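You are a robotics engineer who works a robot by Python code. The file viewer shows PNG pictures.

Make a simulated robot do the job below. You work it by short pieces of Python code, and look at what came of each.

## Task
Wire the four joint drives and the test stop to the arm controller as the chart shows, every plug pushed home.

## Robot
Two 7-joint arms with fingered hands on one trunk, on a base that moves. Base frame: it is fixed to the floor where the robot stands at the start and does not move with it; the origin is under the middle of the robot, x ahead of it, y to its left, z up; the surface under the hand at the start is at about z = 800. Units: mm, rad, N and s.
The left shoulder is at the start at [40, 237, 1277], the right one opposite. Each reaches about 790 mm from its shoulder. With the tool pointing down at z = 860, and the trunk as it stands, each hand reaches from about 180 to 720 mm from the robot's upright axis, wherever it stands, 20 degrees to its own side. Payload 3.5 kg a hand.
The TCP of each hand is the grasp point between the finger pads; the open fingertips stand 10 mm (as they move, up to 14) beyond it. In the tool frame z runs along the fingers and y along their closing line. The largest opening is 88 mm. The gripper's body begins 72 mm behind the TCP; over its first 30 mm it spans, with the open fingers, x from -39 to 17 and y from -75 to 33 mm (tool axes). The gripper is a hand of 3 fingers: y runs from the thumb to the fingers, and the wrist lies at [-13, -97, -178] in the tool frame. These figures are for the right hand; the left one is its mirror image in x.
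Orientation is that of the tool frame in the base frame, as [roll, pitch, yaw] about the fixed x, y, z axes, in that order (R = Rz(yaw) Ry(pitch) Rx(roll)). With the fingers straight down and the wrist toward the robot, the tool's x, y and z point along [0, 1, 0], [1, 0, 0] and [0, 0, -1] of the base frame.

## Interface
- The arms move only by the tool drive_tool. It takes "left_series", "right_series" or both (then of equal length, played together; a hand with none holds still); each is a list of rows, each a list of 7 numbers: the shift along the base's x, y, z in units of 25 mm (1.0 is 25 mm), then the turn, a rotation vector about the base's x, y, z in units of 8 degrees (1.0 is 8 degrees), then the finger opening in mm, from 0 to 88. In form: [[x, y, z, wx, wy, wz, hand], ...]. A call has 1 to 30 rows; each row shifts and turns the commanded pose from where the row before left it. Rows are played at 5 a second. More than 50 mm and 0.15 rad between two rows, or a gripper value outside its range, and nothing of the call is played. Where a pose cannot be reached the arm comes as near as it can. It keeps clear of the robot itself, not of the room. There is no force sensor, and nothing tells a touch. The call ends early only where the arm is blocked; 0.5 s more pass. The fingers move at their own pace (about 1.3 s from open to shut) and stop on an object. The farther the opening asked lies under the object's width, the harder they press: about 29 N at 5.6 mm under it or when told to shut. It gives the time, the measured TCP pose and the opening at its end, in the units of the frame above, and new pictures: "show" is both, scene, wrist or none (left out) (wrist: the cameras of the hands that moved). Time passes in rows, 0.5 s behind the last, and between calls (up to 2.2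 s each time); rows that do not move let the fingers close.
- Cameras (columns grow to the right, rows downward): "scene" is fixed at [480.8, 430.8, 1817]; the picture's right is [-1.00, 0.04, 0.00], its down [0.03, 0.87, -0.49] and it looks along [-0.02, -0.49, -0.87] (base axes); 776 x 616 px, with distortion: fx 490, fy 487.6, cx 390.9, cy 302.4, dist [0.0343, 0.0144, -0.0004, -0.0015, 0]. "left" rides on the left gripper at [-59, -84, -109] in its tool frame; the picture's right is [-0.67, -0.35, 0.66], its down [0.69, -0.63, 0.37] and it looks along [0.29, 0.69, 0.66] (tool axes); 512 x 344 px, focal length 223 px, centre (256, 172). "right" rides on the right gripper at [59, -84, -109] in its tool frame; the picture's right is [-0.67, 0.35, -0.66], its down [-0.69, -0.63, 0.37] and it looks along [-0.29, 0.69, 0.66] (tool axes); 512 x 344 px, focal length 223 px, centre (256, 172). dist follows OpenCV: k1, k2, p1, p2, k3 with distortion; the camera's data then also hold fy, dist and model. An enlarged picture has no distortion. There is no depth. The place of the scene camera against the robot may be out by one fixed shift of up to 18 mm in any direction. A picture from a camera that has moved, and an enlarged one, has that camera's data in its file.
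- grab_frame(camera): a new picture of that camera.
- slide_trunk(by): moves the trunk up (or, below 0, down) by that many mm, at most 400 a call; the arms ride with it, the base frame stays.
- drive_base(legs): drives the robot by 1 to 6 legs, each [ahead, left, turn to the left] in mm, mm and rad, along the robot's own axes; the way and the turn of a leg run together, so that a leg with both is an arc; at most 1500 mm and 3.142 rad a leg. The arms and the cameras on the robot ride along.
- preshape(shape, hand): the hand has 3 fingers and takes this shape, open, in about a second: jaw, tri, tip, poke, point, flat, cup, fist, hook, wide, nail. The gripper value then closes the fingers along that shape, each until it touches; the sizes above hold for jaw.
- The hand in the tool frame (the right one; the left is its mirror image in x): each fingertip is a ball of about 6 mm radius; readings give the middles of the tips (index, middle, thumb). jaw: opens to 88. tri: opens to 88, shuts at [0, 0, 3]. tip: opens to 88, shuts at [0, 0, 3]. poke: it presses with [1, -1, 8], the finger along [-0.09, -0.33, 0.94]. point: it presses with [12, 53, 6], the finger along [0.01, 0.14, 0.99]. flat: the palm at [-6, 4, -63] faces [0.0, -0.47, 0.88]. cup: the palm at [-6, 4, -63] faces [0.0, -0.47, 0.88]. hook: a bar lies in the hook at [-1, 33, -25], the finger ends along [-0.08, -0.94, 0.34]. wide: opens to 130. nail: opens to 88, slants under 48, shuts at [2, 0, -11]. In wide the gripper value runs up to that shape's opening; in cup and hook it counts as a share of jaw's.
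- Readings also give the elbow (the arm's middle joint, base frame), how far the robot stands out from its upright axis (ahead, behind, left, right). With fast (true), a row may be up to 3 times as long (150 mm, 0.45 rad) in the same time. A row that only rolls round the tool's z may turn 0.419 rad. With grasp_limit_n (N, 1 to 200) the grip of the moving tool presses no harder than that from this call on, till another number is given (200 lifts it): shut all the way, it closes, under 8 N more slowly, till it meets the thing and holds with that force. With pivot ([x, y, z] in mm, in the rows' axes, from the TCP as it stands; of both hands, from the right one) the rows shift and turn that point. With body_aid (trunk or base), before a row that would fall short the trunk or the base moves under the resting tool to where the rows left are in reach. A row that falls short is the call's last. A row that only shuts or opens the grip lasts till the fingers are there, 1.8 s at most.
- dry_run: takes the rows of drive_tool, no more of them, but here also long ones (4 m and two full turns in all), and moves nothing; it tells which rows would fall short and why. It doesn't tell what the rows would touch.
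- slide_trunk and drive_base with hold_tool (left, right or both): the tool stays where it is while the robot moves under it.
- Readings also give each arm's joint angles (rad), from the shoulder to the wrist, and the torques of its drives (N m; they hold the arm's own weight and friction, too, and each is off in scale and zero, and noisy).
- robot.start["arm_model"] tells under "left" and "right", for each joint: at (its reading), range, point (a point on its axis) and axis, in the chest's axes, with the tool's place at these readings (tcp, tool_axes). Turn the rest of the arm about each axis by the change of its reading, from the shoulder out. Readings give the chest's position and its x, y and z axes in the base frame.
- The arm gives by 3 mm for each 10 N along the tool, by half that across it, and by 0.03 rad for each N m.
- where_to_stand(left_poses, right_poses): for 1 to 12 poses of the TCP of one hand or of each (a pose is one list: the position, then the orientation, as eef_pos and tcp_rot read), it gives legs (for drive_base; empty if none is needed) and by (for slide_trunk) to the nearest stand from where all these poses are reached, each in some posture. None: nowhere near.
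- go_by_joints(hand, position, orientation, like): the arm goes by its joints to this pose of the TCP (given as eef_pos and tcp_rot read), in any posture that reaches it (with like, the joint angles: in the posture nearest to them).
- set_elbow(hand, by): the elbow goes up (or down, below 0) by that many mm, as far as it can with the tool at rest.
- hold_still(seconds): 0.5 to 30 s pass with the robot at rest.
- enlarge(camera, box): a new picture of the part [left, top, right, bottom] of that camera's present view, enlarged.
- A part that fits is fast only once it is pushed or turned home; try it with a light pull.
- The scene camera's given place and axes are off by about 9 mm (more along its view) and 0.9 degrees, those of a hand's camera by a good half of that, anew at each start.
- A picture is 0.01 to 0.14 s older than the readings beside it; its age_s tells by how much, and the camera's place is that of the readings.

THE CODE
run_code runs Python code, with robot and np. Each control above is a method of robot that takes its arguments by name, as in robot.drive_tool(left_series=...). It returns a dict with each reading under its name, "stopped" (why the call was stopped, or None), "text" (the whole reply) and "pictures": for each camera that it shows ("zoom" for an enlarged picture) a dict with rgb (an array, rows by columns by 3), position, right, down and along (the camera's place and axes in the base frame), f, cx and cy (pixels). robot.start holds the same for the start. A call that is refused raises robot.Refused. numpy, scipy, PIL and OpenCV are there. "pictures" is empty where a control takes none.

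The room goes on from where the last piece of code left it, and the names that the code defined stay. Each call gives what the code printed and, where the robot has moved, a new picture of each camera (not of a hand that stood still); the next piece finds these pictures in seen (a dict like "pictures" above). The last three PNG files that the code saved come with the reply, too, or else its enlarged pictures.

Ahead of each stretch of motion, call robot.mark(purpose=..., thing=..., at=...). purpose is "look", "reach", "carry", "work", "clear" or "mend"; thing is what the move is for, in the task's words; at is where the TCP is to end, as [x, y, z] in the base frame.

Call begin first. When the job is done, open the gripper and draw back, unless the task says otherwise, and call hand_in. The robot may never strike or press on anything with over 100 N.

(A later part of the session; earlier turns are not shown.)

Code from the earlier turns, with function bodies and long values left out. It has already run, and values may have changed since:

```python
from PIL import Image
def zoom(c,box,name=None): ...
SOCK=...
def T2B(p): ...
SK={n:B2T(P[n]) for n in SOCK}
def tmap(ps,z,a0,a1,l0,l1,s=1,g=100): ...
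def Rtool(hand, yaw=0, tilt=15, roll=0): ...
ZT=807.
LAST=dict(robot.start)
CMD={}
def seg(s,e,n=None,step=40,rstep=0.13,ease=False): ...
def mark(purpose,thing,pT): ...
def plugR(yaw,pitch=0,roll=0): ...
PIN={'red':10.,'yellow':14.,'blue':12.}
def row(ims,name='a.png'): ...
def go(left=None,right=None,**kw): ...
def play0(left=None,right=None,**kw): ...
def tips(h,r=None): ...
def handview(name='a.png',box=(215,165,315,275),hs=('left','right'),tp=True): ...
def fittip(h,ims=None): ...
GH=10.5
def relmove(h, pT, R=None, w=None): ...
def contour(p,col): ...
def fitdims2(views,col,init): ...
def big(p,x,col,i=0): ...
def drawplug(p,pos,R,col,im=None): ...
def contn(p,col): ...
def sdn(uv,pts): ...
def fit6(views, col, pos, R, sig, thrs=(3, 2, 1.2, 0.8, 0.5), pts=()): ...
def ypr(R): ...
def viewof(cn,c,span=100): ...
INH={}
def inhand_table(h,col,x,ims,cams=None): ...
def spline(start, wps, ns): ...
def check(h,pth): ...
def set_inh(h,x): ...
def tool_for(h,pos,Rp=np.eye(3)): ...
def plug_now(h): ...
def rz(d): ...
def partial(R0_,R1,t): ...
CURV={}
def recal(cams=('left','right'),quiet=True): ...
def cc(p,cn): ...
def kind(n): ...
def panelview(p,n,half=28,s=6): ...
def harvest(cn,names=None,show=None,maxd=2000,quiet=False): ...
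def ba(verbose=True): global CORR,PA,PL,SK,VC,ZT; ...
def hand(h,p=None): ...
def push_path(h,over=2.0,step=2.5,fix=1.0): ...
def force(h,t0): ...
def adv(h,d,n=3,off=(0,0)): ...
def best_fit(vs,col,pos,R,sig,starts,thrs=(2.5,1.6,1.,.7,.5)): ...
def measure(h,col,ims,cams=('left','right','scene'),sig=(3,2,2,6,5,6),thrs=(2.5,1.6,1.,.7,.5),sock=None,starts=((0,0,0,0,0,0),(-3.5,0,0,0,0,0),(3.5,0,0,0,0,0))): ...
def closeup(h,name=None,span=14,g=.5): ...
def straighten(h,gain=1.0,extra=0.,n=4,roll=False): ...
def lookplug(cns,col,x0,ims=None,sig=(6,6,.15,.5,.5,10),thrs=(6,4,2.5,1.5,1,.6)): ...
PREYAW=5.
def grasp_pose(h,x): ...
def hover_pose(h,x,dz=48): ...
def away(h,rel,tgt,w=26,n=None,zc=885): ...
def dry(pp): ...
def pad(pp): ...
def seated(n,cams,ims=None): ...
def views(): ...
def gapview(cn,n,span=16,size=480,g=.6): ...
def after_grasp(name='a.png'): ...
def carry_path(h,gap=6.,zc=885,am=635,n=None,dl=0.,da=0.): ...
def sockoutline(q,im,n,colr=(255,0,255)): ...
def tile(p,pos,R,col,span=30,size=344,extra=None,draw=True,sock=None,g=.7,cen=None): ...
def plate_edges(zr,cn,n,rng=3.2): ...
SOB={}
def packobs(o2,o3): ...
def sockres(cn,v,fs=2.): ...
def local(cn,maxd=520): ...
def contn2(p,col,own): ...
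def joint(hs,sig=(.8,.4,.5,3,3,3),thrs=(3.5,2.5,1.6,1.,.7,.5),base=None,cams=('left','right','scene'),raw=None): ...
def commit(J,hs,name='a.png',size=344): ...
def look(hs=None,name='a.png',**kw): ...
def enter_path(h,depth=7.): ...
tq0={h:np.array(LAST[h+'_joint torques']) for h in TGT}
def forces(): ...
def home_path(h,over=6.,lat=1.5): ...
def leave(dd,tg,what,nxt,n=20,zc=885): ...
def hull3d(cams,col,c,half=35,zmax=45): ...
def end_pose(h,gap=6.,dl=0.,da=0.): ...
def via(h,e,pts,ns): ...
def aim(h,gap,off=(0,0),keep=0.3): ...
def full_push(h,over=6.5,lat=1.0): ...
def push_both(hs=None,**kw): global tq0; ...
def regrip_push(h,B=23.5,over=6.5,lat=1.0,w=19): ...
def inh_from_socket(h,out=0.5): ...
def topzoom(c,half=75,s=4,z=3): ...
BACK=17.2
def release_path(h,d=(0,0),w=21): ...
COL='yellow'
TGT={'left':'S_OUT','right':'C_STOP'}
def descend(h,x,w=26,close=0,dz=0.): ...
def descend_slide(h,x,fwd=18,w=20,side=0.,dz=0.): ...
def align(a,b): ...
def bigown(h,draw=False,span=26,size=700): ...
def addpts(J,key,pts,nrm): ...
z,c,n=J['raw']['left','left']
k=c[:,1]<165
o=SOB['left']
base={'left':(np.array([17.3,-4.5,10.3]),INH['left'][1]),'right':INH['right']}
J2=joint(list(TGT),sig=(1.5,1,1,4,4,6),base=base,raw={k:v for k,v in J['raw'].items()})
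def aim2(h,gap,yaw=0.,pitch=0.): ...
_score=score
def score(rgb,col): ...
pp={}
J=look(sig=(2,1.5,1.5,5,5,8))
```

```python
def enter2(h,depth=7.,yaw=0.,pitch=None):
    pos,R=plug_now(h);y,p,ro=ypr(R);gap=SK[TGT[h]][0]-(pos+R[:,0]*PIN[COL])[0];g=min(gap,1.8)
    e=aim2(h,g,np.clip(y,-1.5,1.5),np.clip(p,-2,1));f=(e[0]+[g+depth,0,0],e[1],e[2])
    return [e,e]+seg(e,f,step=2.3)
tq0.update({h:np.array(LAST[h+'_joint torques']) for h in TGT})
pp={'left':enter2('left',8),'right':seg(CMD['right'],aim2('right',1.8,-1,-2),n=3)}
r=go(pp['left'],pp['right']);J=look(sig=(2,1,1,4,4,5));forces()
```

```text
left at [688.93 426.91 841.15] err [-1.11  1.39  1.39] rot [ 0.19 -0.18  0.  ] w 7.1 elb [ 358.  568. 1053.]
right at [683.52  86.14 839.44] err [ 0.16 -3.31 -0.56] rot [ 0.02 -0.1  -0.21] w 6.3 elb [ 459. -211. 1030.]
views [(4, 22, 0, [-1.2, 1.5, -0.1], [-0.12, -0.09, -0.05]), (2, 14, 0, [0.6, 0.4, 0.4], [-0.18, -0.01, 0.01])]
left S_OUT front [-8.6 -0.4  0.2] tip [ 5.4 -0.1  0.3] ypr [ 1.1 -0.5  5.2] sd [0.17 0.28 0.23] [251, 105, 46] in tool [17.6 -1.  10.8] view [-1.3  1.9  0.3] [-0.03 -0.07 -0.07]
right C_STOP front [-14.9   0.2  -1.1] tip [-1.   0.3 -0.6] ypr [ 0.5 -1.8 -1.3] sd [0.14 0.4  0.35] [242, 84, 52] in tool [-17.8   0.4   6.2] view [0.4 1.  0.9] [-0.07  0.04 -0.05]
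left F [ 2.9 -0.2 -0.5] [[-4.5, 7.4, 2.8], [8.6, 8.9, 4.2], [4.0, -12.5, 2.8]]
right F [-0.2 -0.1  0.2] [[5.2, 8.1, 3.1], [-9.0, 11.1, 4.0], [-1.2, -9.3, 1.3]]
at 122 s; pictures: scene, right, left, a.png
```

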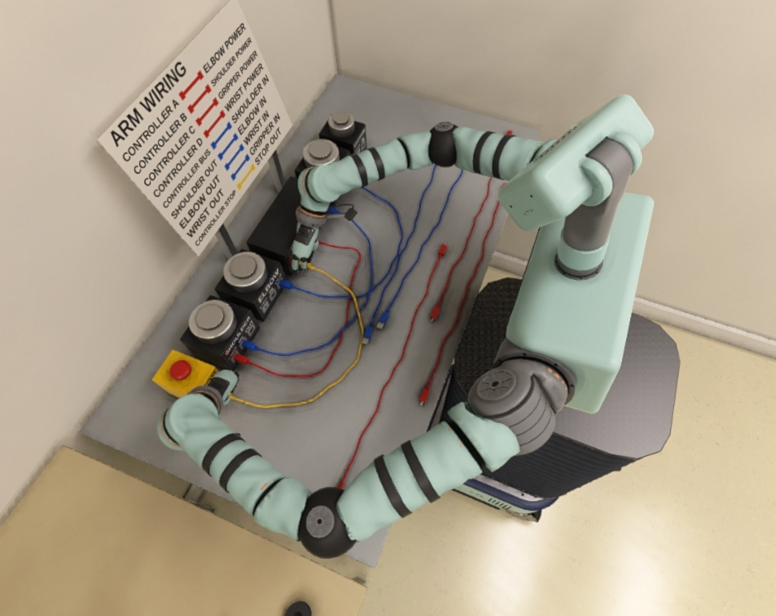

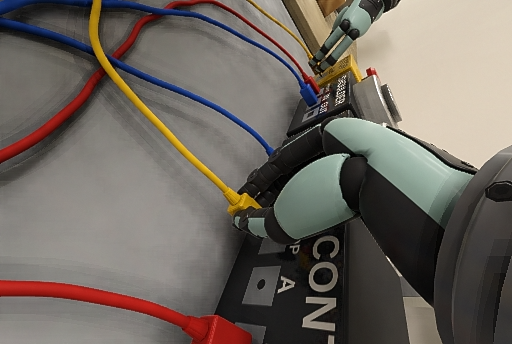

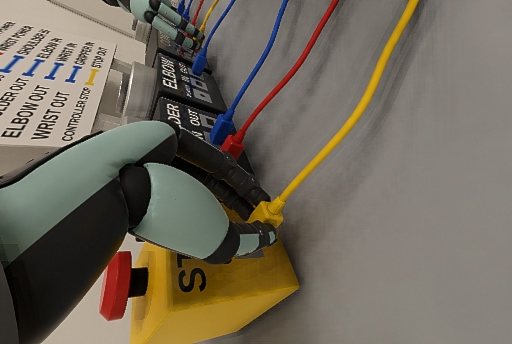

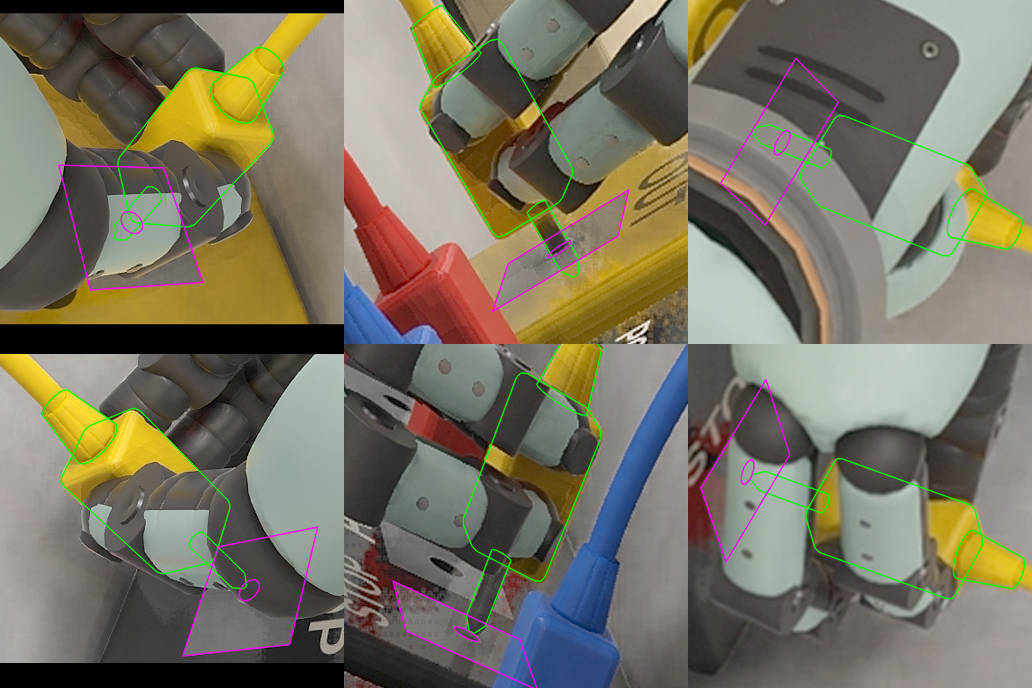

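```python
pp={'left':home_path('left',over=6,lat=0.8),'right':full_push('right',over=6,lat=0.5)}
r=go(pp['left'],pp['right']);J=look(sig=(3,1.5,1,3,3,5));forces()
```

```text
left at [703.43 427.88 841.3 ] err [-1.2   1.55  1.55] rot [ 0.13 -0.23 -0.03] w 6.0 elb [ 373.  556. 1047.]
right at [702.42  84.63 840.12] err [-1.88 -3.99 -0.51] rot [-0.01  0.06 -0.12] w 7.0 elb [ 461. -196. 1031.]
views [(2, 23, 0, [-0.3, 0.7, 0.1], [-0.07, -0.01, -0.03]), (4, 19, 1, [1.6, 1.3, 0.3], [-0.09, 0.07, -0.04])]
left S_OUT front [-6.7  0.1  0.5] tip [7.3 0.3 0.8] ypr [ 0.9 -1.2  4.6] sd [0.17 0.27 0.26] [314, 108, 101] in tool [ 7.  -2.1  6.6] view [-0.1  1.   0.5] [ 0.01 -0.04 -0.07]
right C_STOP front [2.5 0.  0.1] tip [16.4  2.  -0.6] ypr [8.3 2.8 0.9] sd [0.8  1.07 0.96] [43, 29, 21] in tool [-15.4   1.9   6.5] view [1.5 1.5 0.3] [-0.04  0.1  -0.05]
left F [ 5.4  0.  -0.8] [[-4.8, 7.1, 2.7], [8.8, 7.9, 4.1], [2.0, -11.7, 2.7]]
right F [ 3.4  0.3 -0.3] [[5.5, 8.8, 3.2], [-9.5, 9.1, 3.0], [-0.8, -8.1, 1.6]]
at 124 s; pictures: scene, right, left, a.png
```

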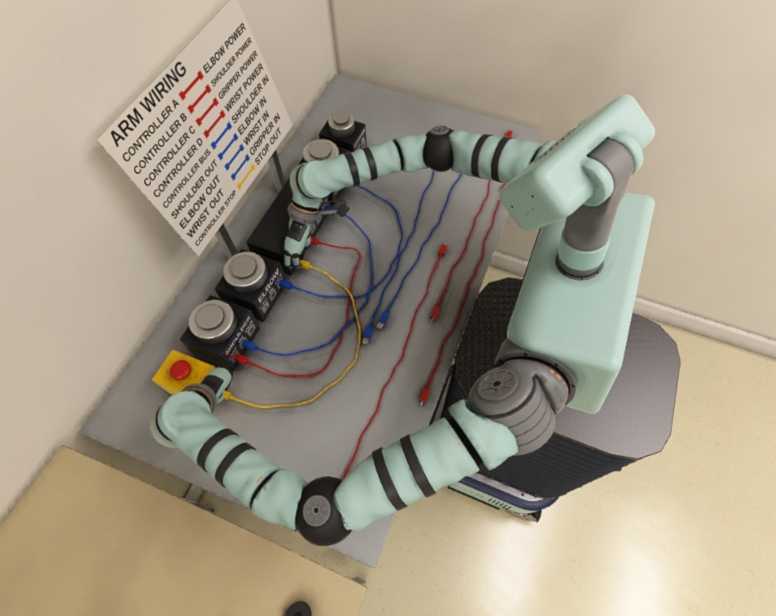

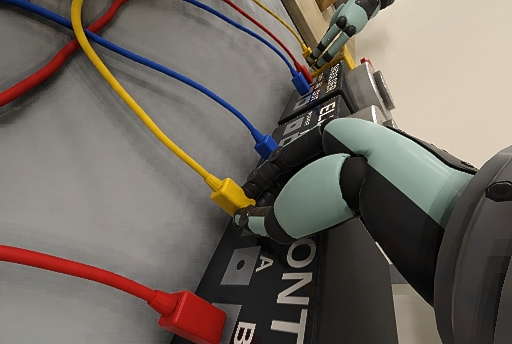

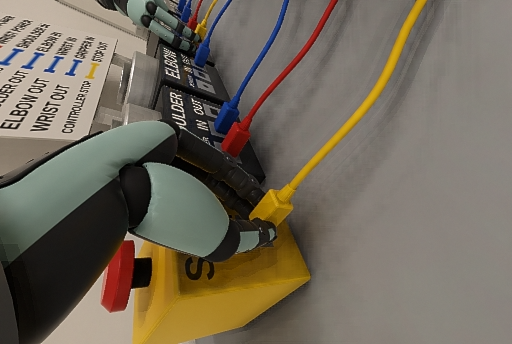

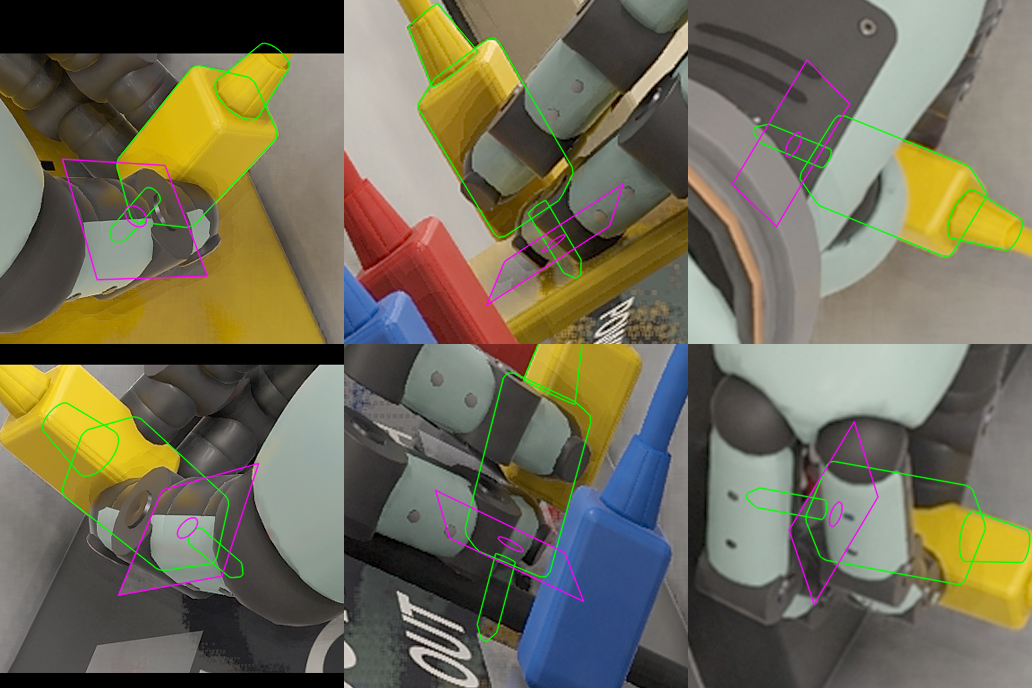

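```python
def refit_own(h,outs=(0.5,4,8,12,14),cams=None):
    vs=[viewof(cn,SK[TGT[h]]-[22,0,0],95) for cn in cams or (h,'left' if h=='right' else 'right','scene')];vs=[v for v in vs if v is not None];best=None
    for o in outs:
        f=fit6(vs[:1],COL,SK[TGT[h]]-[o,0,0],np.eye(3),(3,1,1,5,5,5),(4,2.5,1.5,.8,.5))
        if best is None or f[3][0]>best[3][0]: best=f
    p,Rh=hand(h);INH[h]=(Rh.T@(best[0]-p),Rh.T@best[1]);print(h,best[0]-SK[TGT[h]],ypr(best[1]),best[3])
refit_own('right');J=joint(list(TGT),sig=(3,2,2,4,4,5));commit(J,list(TGT),size=420)
```

```text
right [-10.48  -1.18  -0.23] [ 2.64 -4.38 -1.91] [290]
left S_OUT front [-6.7 -0.1  0.7] tip [7.2 0.2 1. ] ypr [ 1.  -1.2  4.7] sd [0.14 0.24 0.25] [319, 111, 101] in tool [ 6.9 -2.2  6.4] view [-0.3  0.8  0.8] [-0.03 -0.05 -0.01]
right C_STOP front [-10.1  -0.7  -0.8] tip [ 3.8 -0.1  0.2] ypr [ 2.7 -4.2 -2.8] sd [0.1  0.17 0.18] [350, 202, 112] in tool [-2.6  0.6  5.7] view [1.5 1.8 0.6] [ 0.02  0.1  -0.03]
at 124 s; pictures: a.png
```

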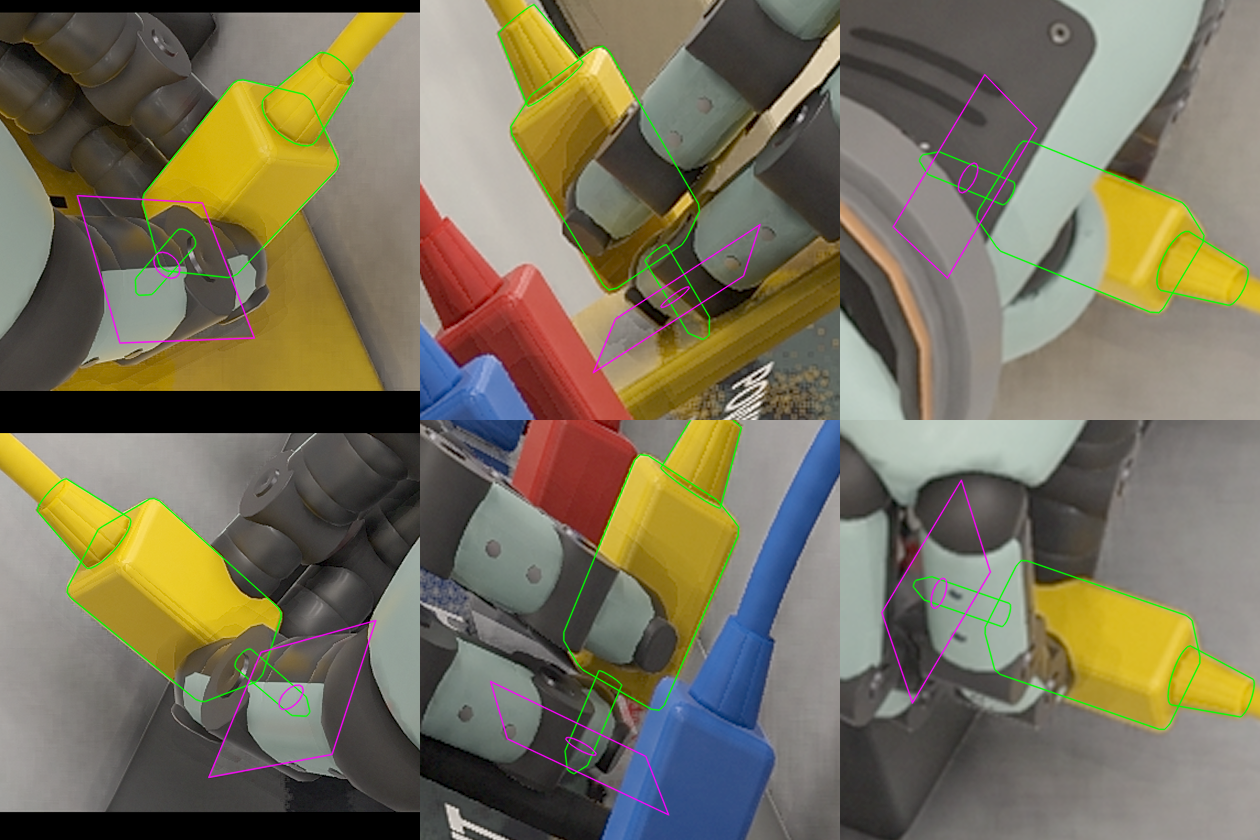

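```python
mark('mend','yellow plugs, to be gripped anew at their rear ends',SK['S_OUT']-[30,0,0])
s=CMD['left'];u=s[0]-[2,0,0];c=s[0]+[-2.7-(hand('left')[0][0]-(plug_now('left')[0][0]-23.5)),0,-2.5];print(c-s[0])
pl=[(u,s[1],6),(u,s[1],20)]+seg((u,s[1],20),(c,s[1],20),n=4)
pr_=adv('right',-21,6,(0,0))
r=go(pl,pr_);views();refit_own('left',(4,7,10));refit_own('right',(10,16,22,28,31))
J=joint(list(TGT),sig=(3,2,2,4,5,5));commit(J,list(TGT));print(LAST['left_fingertips'],LAST['right_fingertips'])
```

```text
[-18.06   0.    -2.5 ]
left at [687.74 429.35 838.6 ] err [1.17 3.03 1.35] rot [ 0.13 -0.18  0.11] w 20.1 elb [ 354.  570. 1053.]
right at [682.45  83.18 839.87] err [-0.85 -5.44 -0.77] rot [-0.06  0.01 -0.25] w 4.7 elb [ 458. -215. 1030.]
views [(5, 23, 1, [-0.8, 0.4, 0.6], [-0.04, -0.04, -0.01]), (2, 15, 0, [1.6, 0.4, 1.0], [-0.14, 0.04, -0.06])]
left [-7.26  0.24  0.45] [-0.4  -2.4   0.66] [170]
right [-29.82  -0.86  -0.65] [  7.35 -10.49  -2.22] [322]
left S_OUT front [-6.5 -0.4 -0.1] tip [ 7.5 -0.5  0.4] ypr [-0.4 -2.4  1.1] sd [0.16 0.43 0.27] [191, 64, 25] in tool [22.1  0.5  9.3] view [-1.   0.6  1.1] [ 0.03 -0.02 -0.02]
right C_STOP front [-29.   -0.2  -1.8] tip [-15.3   1.7   0.6] ypr [  7.8 -10.   -1.9] sd [0.11 0.16 0.14] [371, 210, 129] in tool [-3.6  1.5  6. ] view [1.4 1.2 1.7] [ 0.03  0.1  -0.13]
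[[-4.4, 15.8, 2.4], [8.0, 16.0, 2.7], [0.0, -16.8, 2.9]] [[4.8, 8.1, 2.7], [-9.5, 9.1, 3.0], [-0.3, -9.3, 3.4]]
at 126 s; pictures: scene, right, left, a.png
```

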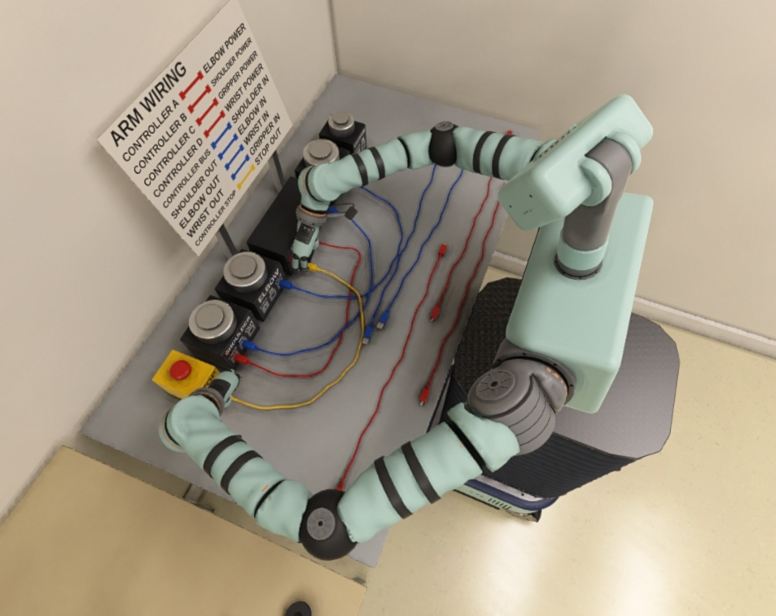

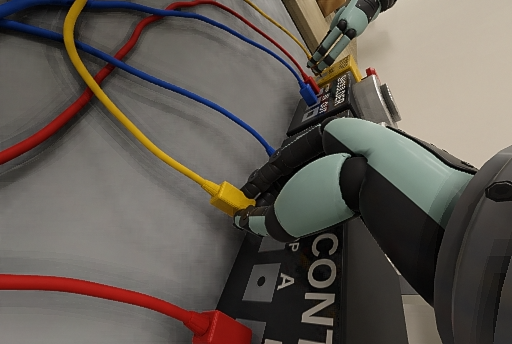

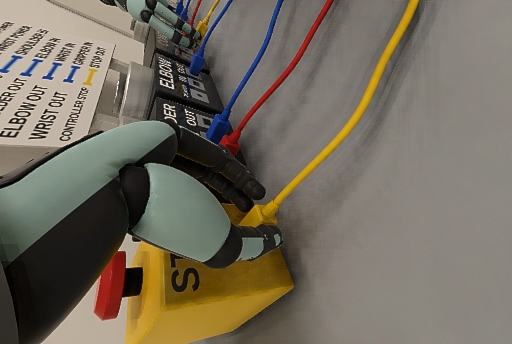

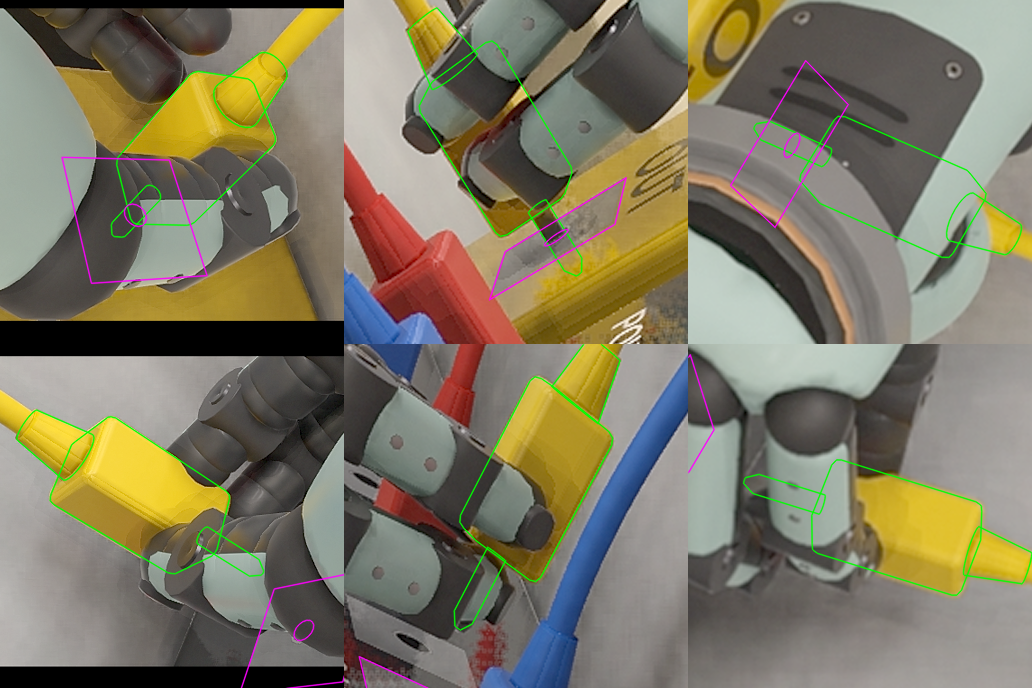

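```python
s=CMD['left'];c=s[0]+[-0.5,0,0.3];e=c+[13,1.0,0]
pl=[(c,s[1],20),(c,s[1],5),(c,s[1],5)]+seg((c,s[1],5),(e,s[1],5),n=5)
p,Rh=hand('right');Rn=Rtool('right',4);e1=relmove('right',[p[0]-6,p[1],ZT+11.3],Rn,6)
pr_=spline(CMD['right'],[(e1[0]+[0,0,8],e1[1],6),e1],[3,3])+[e1,(e1[0],e1[1],22)]
r=go(pl,pr_,grasp_limit_n=200);views();inh_from_socket('left',1.);J=joint(['left'],sig=(3,1.5,1.5,4,4,5));commit(J,['left']);print(force('left',tq0['left'])[0],LAST['left_fingertips'])
ims=[];p,Rh=hand('right');xr=lookplug(('right','scene'),'yellow',[p[0]+4,p[1]+1,7],ims,sig=(6,6,.5,4,2,12));row(ims,'b.png')
```

```text
left at [695.41 428.42 838.98] err [-3.66  1.09  1.42] rot [ 0.05  0.32 -0.08] w 10.3 elb [ 367.  560. 1050.]
right at [676.11  85.6  813.23] err [-1.2  -3.01 -0.69] rot [ 0.19 -0.03 -0.25] w 19.8 elb [ 447. -218. 1007.]
views [(4, 22, 0, [-0.4, 0.7, 0.1], [0.0, 0.02, 0.06]), (1, 8, 0, [1.5, 1.4, -0.3], [-0.14, 0.06, -0.09])]
left S_OUT front [-6.2 -0.9  0.1] tip [7.8 0.1 0.3] ypr [ 4.5 -0.6 -0.7] sd [0.29 0.54 0.5 ] [229, 52, 64] in tool [15.8  0.3  7.4] view [-0.5  0.7  0.2] [0.01 0.03 0.05]
[16.19 -0.08  0.6 ] [[-1.6, 9.9, 1.4], [9.1, 9.9, 3.0], [-5.3, -10.2, 1.8]]
('right', 'scene') yellow [682.71  83.41   6.07] z 6.1 n [308, 115]
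at 129 s; pictures: scene, right, left, a.png, b.png
```

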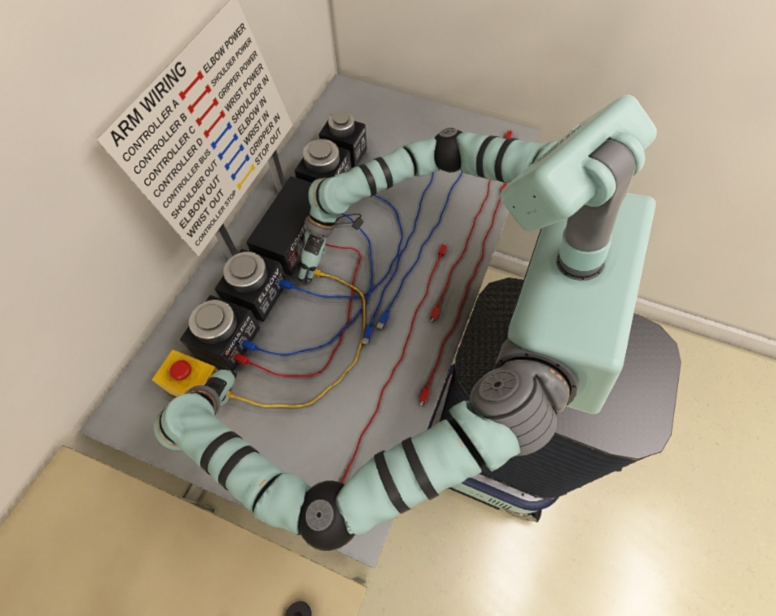

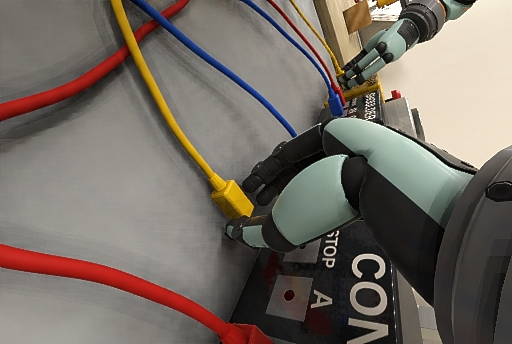

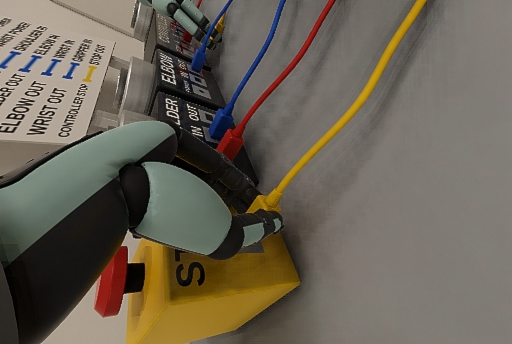

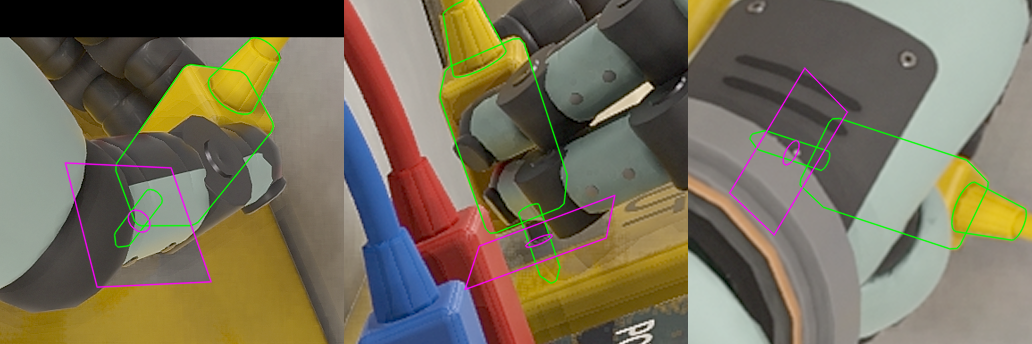

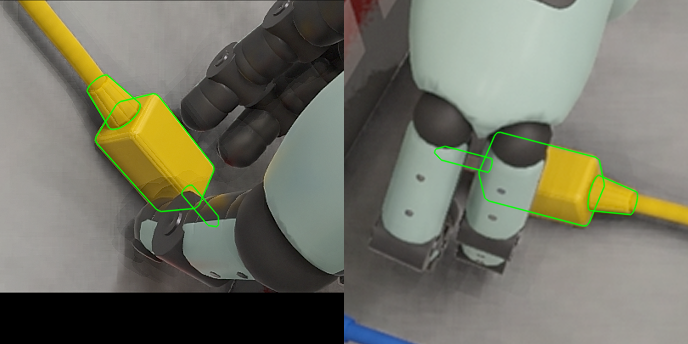

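```python
def grasp_pose(h,x,B=None,pre=None,tilt=15):
    B=BACK if B is None else B;pre=PREYAW if pre is None else pre
    d=plugR(x[2])[:,0];sg=1 if h=='left' else -1
    return np.array([x[0],x[1],ZT+GH])-B*d,Rtool(h,x[2]-sg*pre,tilt)
xr=lookplug('right','yellow',xr)
p,R=grasp_pose('right',xr,24.,11);e=relmove('right',p+[0,0,-.3],R,22)
pr_=seg(CMD['right'],(e[0]+[0,0,1],e[1],22),n=4)+[e,(e[0],e[1],5),(e[0],e[1],5),(e[0],e[1],5)]
pl=adv('left',2.5,4,(3.2,0))
r=go(pl,pr_);views();J=joint(['left'],sig=(3,1.5,1.5,4,4,5));commit(J,['left']);print(force('left',tq0['left'])[0],LAST['left_fingertips'],LAST['right_fingertips'],tips('right')[:,2]-ZT)
ims=[];x2=lookplug(('right','left','scene'),'yellow',xr,ims,sig=(3,3,.6,4,3,8),thrs=(4,2.5,1.5,.8,.5));set_inh('right',x2);print(INH['right'][0]);row(ims,'b.png')
```

```text
right yellow [682.05  82.8    7.16] z 6.7 n [302]
left at [702.64 431.82 838.55] err [1.07 1.29 0.99] rot [ 0.08  0.15 -0.03] w 8.5 elb [ 371.  558. 1048.]
right at [657.09  81.27 811.28] err [-0.21 -2.15 -0.07] rot [ 0.04 -0.03 -0.06] w 6.2 elb [ 446. -221. 1004.]
views [(4, 22, 0, [-0.3, 0.3, 0.4], [-0.06, -0.05, -0.04]), (2, 9, 0, [1.2, 1.3, -0.3], [-0.15, 0.12, 0.0])]
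left S_OUT front [-3.2  0.6  1.2] tip [10.8  1.4  1.9] ypr [ 3.3 -2.6 10.7] sd [0.34 0.66 0.75] [253, 0, 78] in tool [12.1  1.4  4.8] view [-0.3  0.3  0.4] [-0.06 -0.06 -0.04]
[1.86 1.72 0.31] [[-6.0, 8.0, 2.1], [8.0, 9.6, 3.0], [-1.2, -5.3, 1.2]] [[7.1, 9.0, 3.0], [-10.1, 10.1, 3.4], [-0.1, -9.9, 1.2]] [5.9  9.95 9.52]
('right', 'left', 'scene') yellow [683.55  86.68   8.31] z 6.0 n [190, 176, 68]
[-23.11  -2.39  10.26]
at 132 s; pictures: scene, right, left, a.png, b.png
```

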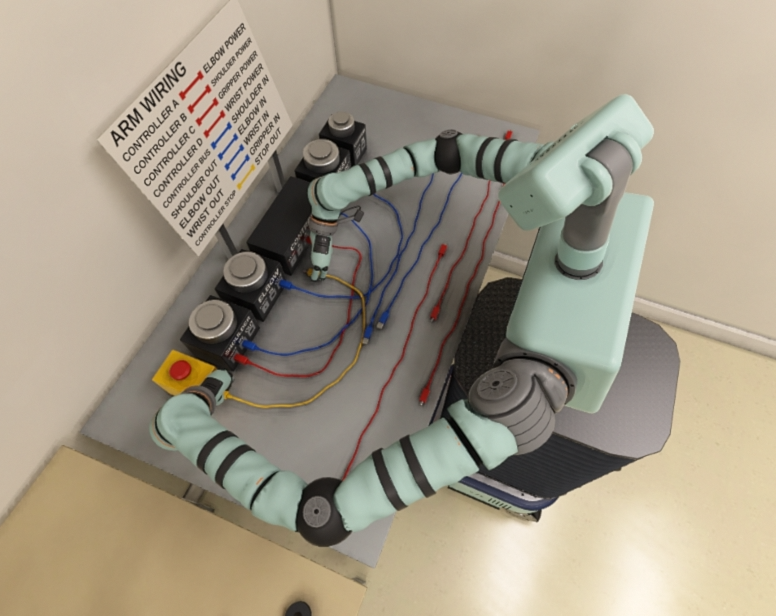

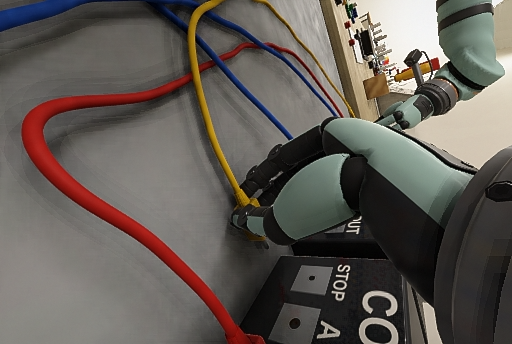

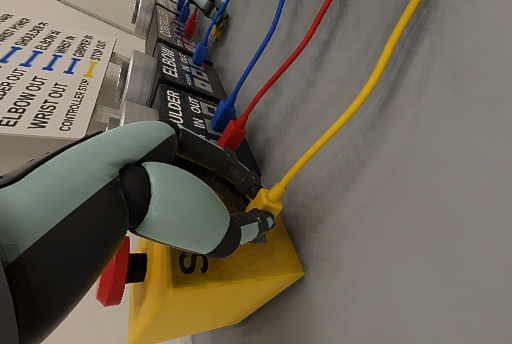

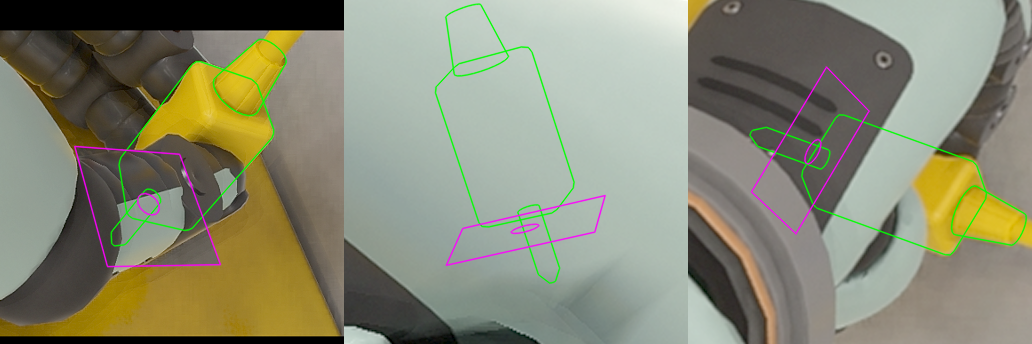

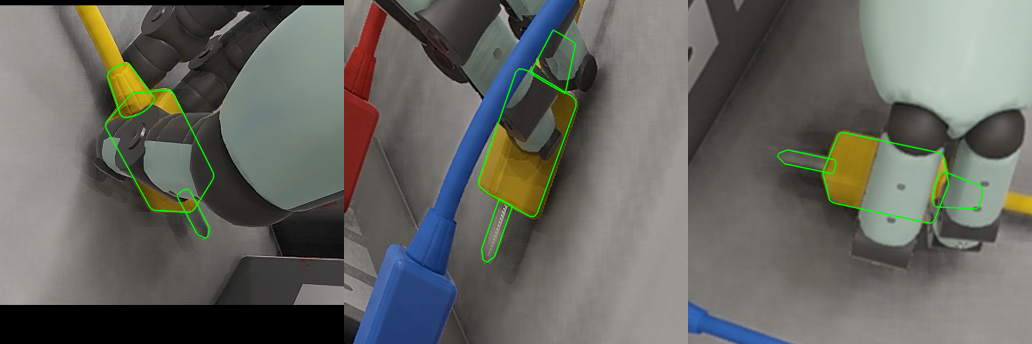

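```python
def regrip2(h,out,B=26.,over=6.5,lat=1.5,w=19,pre=5,tilt=14,unload=0.):
    S=SK[TGT[h]];s=CMD[h];sg=1 if h=='left' else -1;R=Rtool(h,-sg*pre,tilt)
    p,Rh=hand(h);free=p+[unload,0,0];c=s[0]+np.array([S[0]-out-B,S[1]-sg*0.5,S[2]+3.3])-free;Rc=R@Rh.T@s[1];u=s[0]-[unload+1,0,0];e=c+[out+over,sg*lat,0]
    return [(u,s[1],s[2]),(u,s[1],w)]+seg((u,s[1],w),(c,Rc,w),n=3)+[(c,Rc,w),(c,Rc,4),(c,Rc,4),(c,Rc,4)]+seg((c,Rc,4),(e,Rc,4),n=4)
pl=regrip2('left',2.8)
er=end_pose('right',5);pr_=spline(CMD['right'],[(CMD['right'][0]+[2,0,18],partial(CMD['right'][1],er[1],.5),5),er],[4,4])
print(pl[5][0]-CMD['left'][0],er[0]-CMD['right'][0])
r=go(pl,pr_);views();inh_from_socket('left',.6);J=joint(list(TGT),sig=(2,1.5,1.5,4,4,5));commit(J,list(TGT));forces()
```

```text
[-12.65  -1.23   0.71] [15.23  2.81 27.62]
left at [694.22 432.27 838.76] err [-4.    1.47  0.49] rot [ 0.16  0.44 -0.25] w 7.0 elb [ 387.  540. 1049.]
right at [671.58  84.08 838.29] err [-0.95 -2.15 -0.69] rot [-0.18 -0.02 -0.26] w 6.5 elb [ 451. -222. 1024.]
views [(1, 15, 0, [-0.0, 0.2, -0.1], [0.0, -0.05, -0.03]), (2, 8, 0, [1.0, 1.6, -1.1], [-0.16, 0.07, -0.03])]
left S_OUT front [-0.4  0.4  0.1] tip [13.6  0.8  0.3] ypr [ 1.7 -0.6  6.6] sd [0.3  0.49 0.5 ] [206, 19, 27] in tool [23.1 -1.5  7.8] view [0.5 0.7 0.5] [ 0.1  -0.15 -0.02]
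right C_STOP front [-19.1  -2.   -1.5] tip [-5.1 -2.1 -1.5] ypr [-0.5  0.1 -1. ] sd [0.13 0.22 0.21] [282, 106, 2] in tool [-22.8  -3.7  10.7] view [ 0.8  2.5 -0.3] [0.02 0.2  0.05]
left F [17.9  1.9  0.3] [[-5.1, 8.5, 3.4], [8.9, 11.2, 3.6], [-0.9, -7.4, 1.8]]
right F [ 0.4  0.5 -0.5] [[5.1, 8.9, 3.1], [-8.7, 10.1, 4.1], [0.0, -10.7, 3.6]]
at 135 s; pictures: scene, right, left, a.png
```

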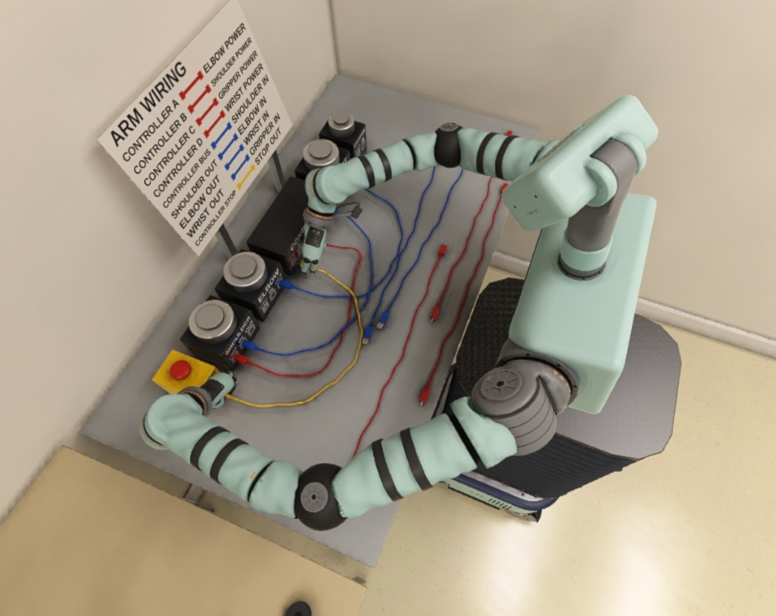

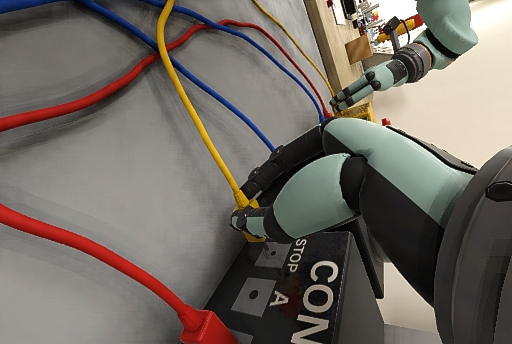

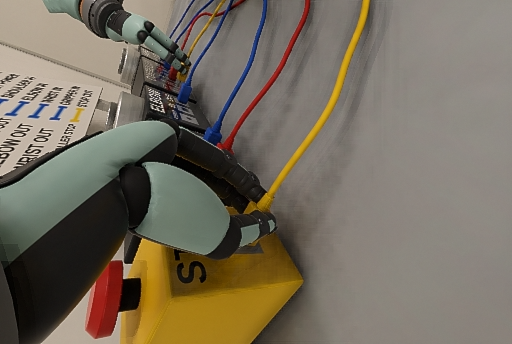

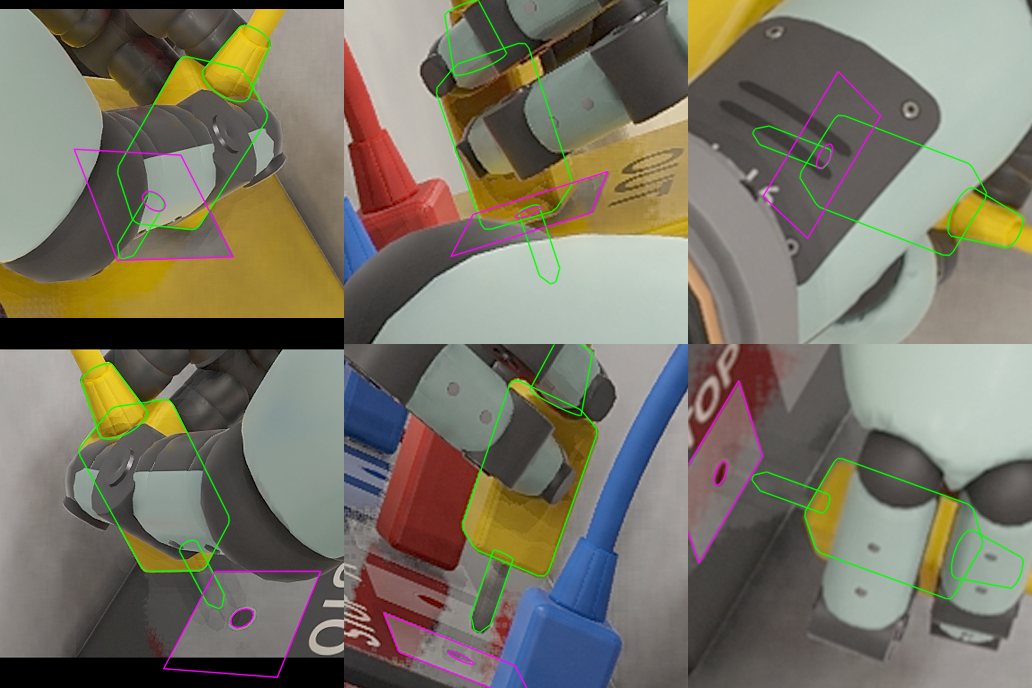

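```python
mark('work','yellow plug into CONTROLLER STOP',SK['C_STOP']-[25,0,0])
r=go(adv('left',-5.5,3,(-1,0)),seg(CMD['right'],aim2('right',3.0,0,0),n=3));J=look(sig=(1.5,1,1,3,3,4));forces()
```

```text
left at [692.86 431.49 839.31] err [0.14 1.69 1.04] rot [0.11 0.31 0.16] w 5.6 elb [ 381.  546. 1045.]
right at [675.58  84.27 838.24] err [ 0.9  -3.78 -2.19] rot [-0.16  0.14 -0.3 ] w 7.6 elb [ 454. -217. 1020.]
views [(3, 16, 1, [-0.0, 0.6, -0.7], [-0.04, 0.04, 0.04]), (2, 7, 0, [1.4, 0.0, -0.2], [-0.01, 0.1, -0.03])]
left S_OUT front [-0.7  0.8  1. ] tip [13.3  1.1  1.2] ypr [ 1.1 -0.5  5.2] sd [0.3  0.48 0.53] [191, 20, 25] in tool [24.  -1.8  8.3] view [-0.1  0.8 -0.3] [0.01 0.03 0.07]
right C_STOP front [-16.4  -0.1  -0.8] tip [-2.4 -0.4 -0.4] ypr [-1.  -1.8 -1.7] sd [0.13 0.28 0.3 ] [272, 56, 0] in tool [-23.   -4.   10.1] view [1.3 0.9 0.5] [ 0.16  0.12 -0.09]
left F [5.2 0.3 1.1] [[-5.1, 8.5, 3.4], [10.3, 11.5, 6.0], [0.4, -8.8, 2.5]]
right F [ 0.7  0.8 -0.9] [[4.4, 10.5, 2.7], [-8.7, 10.1, 4.1], [-0.5, -10.8, 2.1]]
at 136 s; pictures: scene, right, a.png
```

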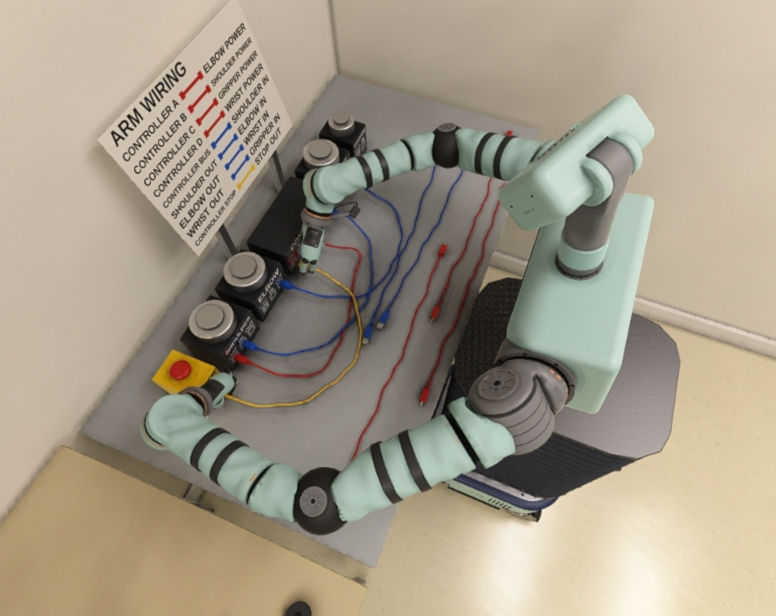

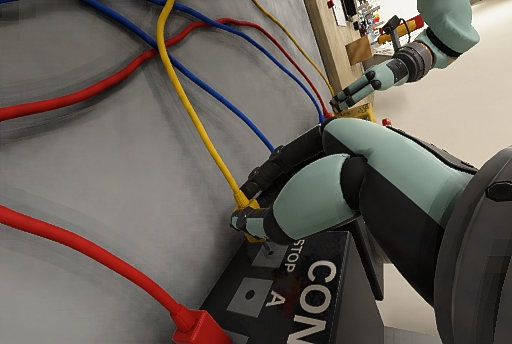

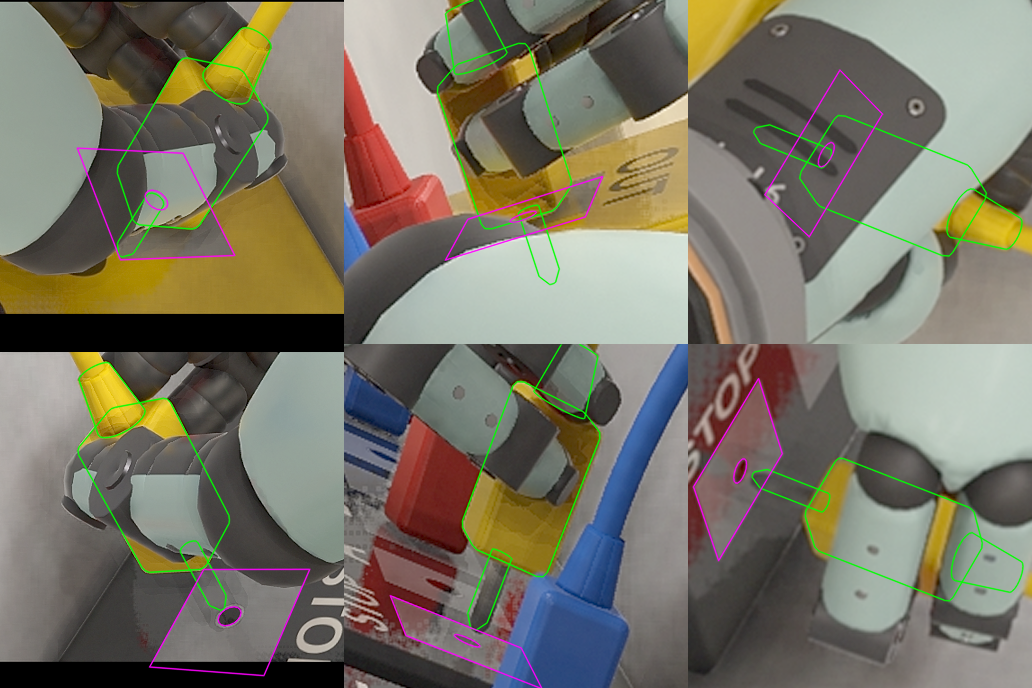

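```python
tq0['right']=np.array(LAST['right_joint torques'])
r=go(None,full_push('right',over=6.5,lat=2.0));J=look(sig=(3,1.5,1,3,3,5));forces()
```

```text
right at [694.04  83.68 841.44] err [-3.52 -2.74  0.63] rot [-0.13  0.39  0.04] w 7.2 elb [ 460. -200. 1026.]
views [(2, 13, 0, [0.1, 0.6, -0.6], [-0.03, 0.03, 0.01]), (1, 9, 0, [1.0, 0.8, 0.6], [-0.09, 0.1, -0.01])]
left S_OUT front [-0.6  0.7  0.7] tip [13.4  0.9  0.8] ypr [ 0.8 -0.1  5.4] sd [0.33 0.46 0.53] [191, 36, 25] in tool [24.1 -2.   8.5] view [0.2 1.1 0. ] [ 0.09 -0.01  0.01]
right C_STOP front [-0.7 -0.5  0.9] tip [13.3 -1.1  1.3] ypr [-2.7 -1.6 -1.3] sd [0.25 0.47 0.54] [257, 6, 1] in tool [-19.8  -3.    9.8] view [0.7 1.3 1. ] [ 0.03  0.13 -0.08]
left F [2.9 0.6 1.5] [[-5.1, 8.5, 3.4], [10.3, 11.5, 6.0], [0.4, -8.8, 2.5]]
right F [14.  -1.3 -0. ] [[6.1, 11.0, 4.1], [-9.2, 11.3, 4.2], [2.2, -8.6, 2.9]]
at 139 s; pictures: scene, right, a.png
```

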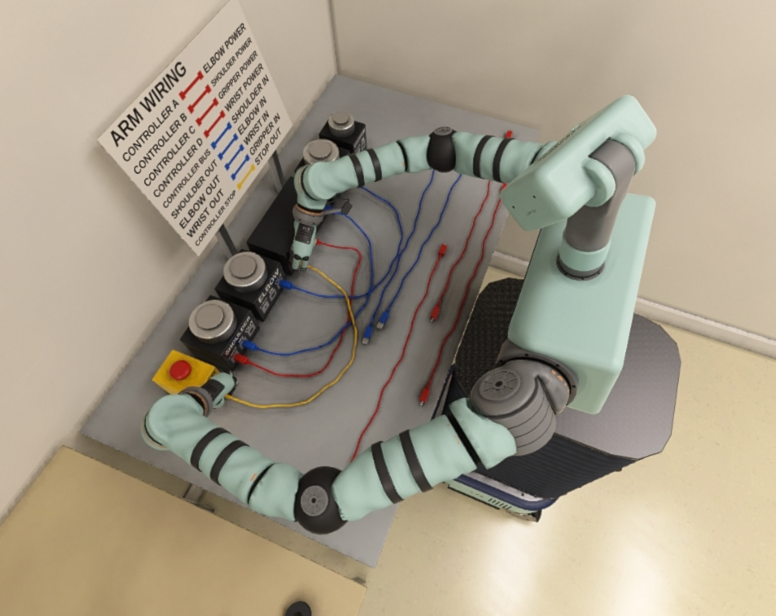

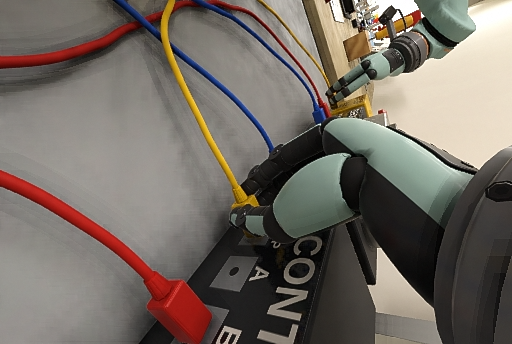

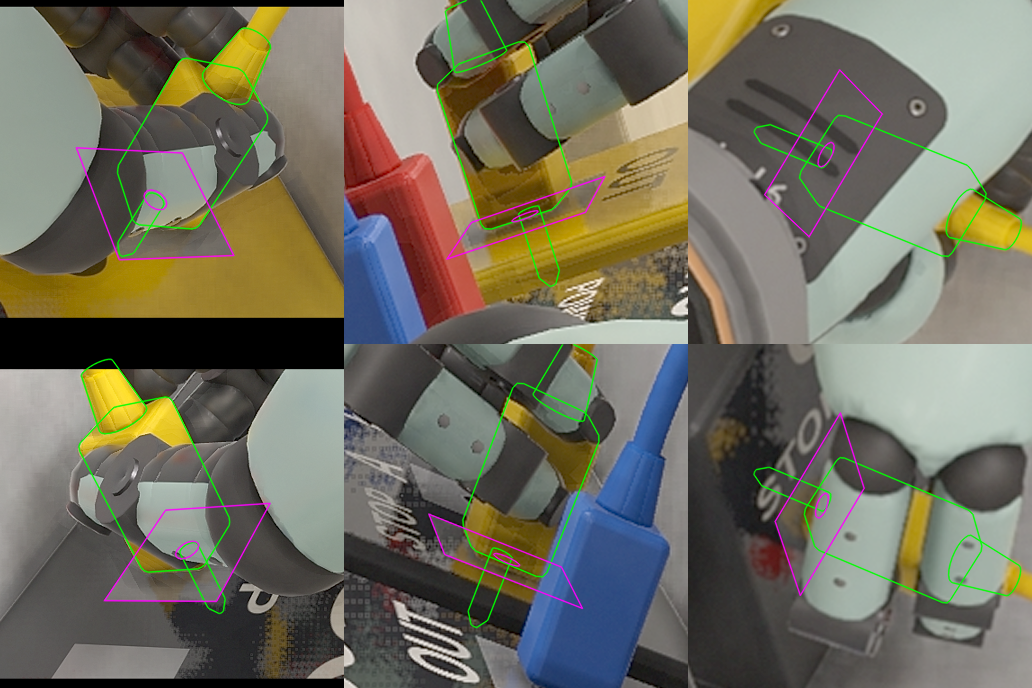

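```python
def wholemap(name='b.png'):
    ps=[cc(zoom('scene',b),'scene') for b in ([150,80,560,520],[170,270,430,476],[260,150,500,340],[330,80,560,262])]
    Image.fromarray(tmap(ps,ZT+5,280,760,-600,600,s=1.2)).save(name)
wholemap()
ims=[]
B3={'left':lookplug('scene','blue',[482,190,88],ims,sig=(10,10,.15,.5,.5,15),thrs=(12,8,5,2.5,1.5,1,.6)),'right':lookplug('scene','blue',[520,-440,-90],ims,sig=(10,10,.15,.5,.5,15),thrs=(12,8,5,2.5,1.5,1,.6))}
B4={'left':lookplug('scene','blue',[468,147,88],ims),'right':lookplug('scene','blue',[443,-490,-90],ims)};row(ims)
```

```text
scene blue [484.33 195.72  96.84] z 6.7 n [175]
scene blue [ 520. -440.  -90.] z 6.7 n [0]
scene blue [467.93 148.01  87.59] z 6.7 n [164]
scene blue [ 443. -490.  -90.] z 6.7 n [0]
at 139 s; pictures: b.png, a.png
```

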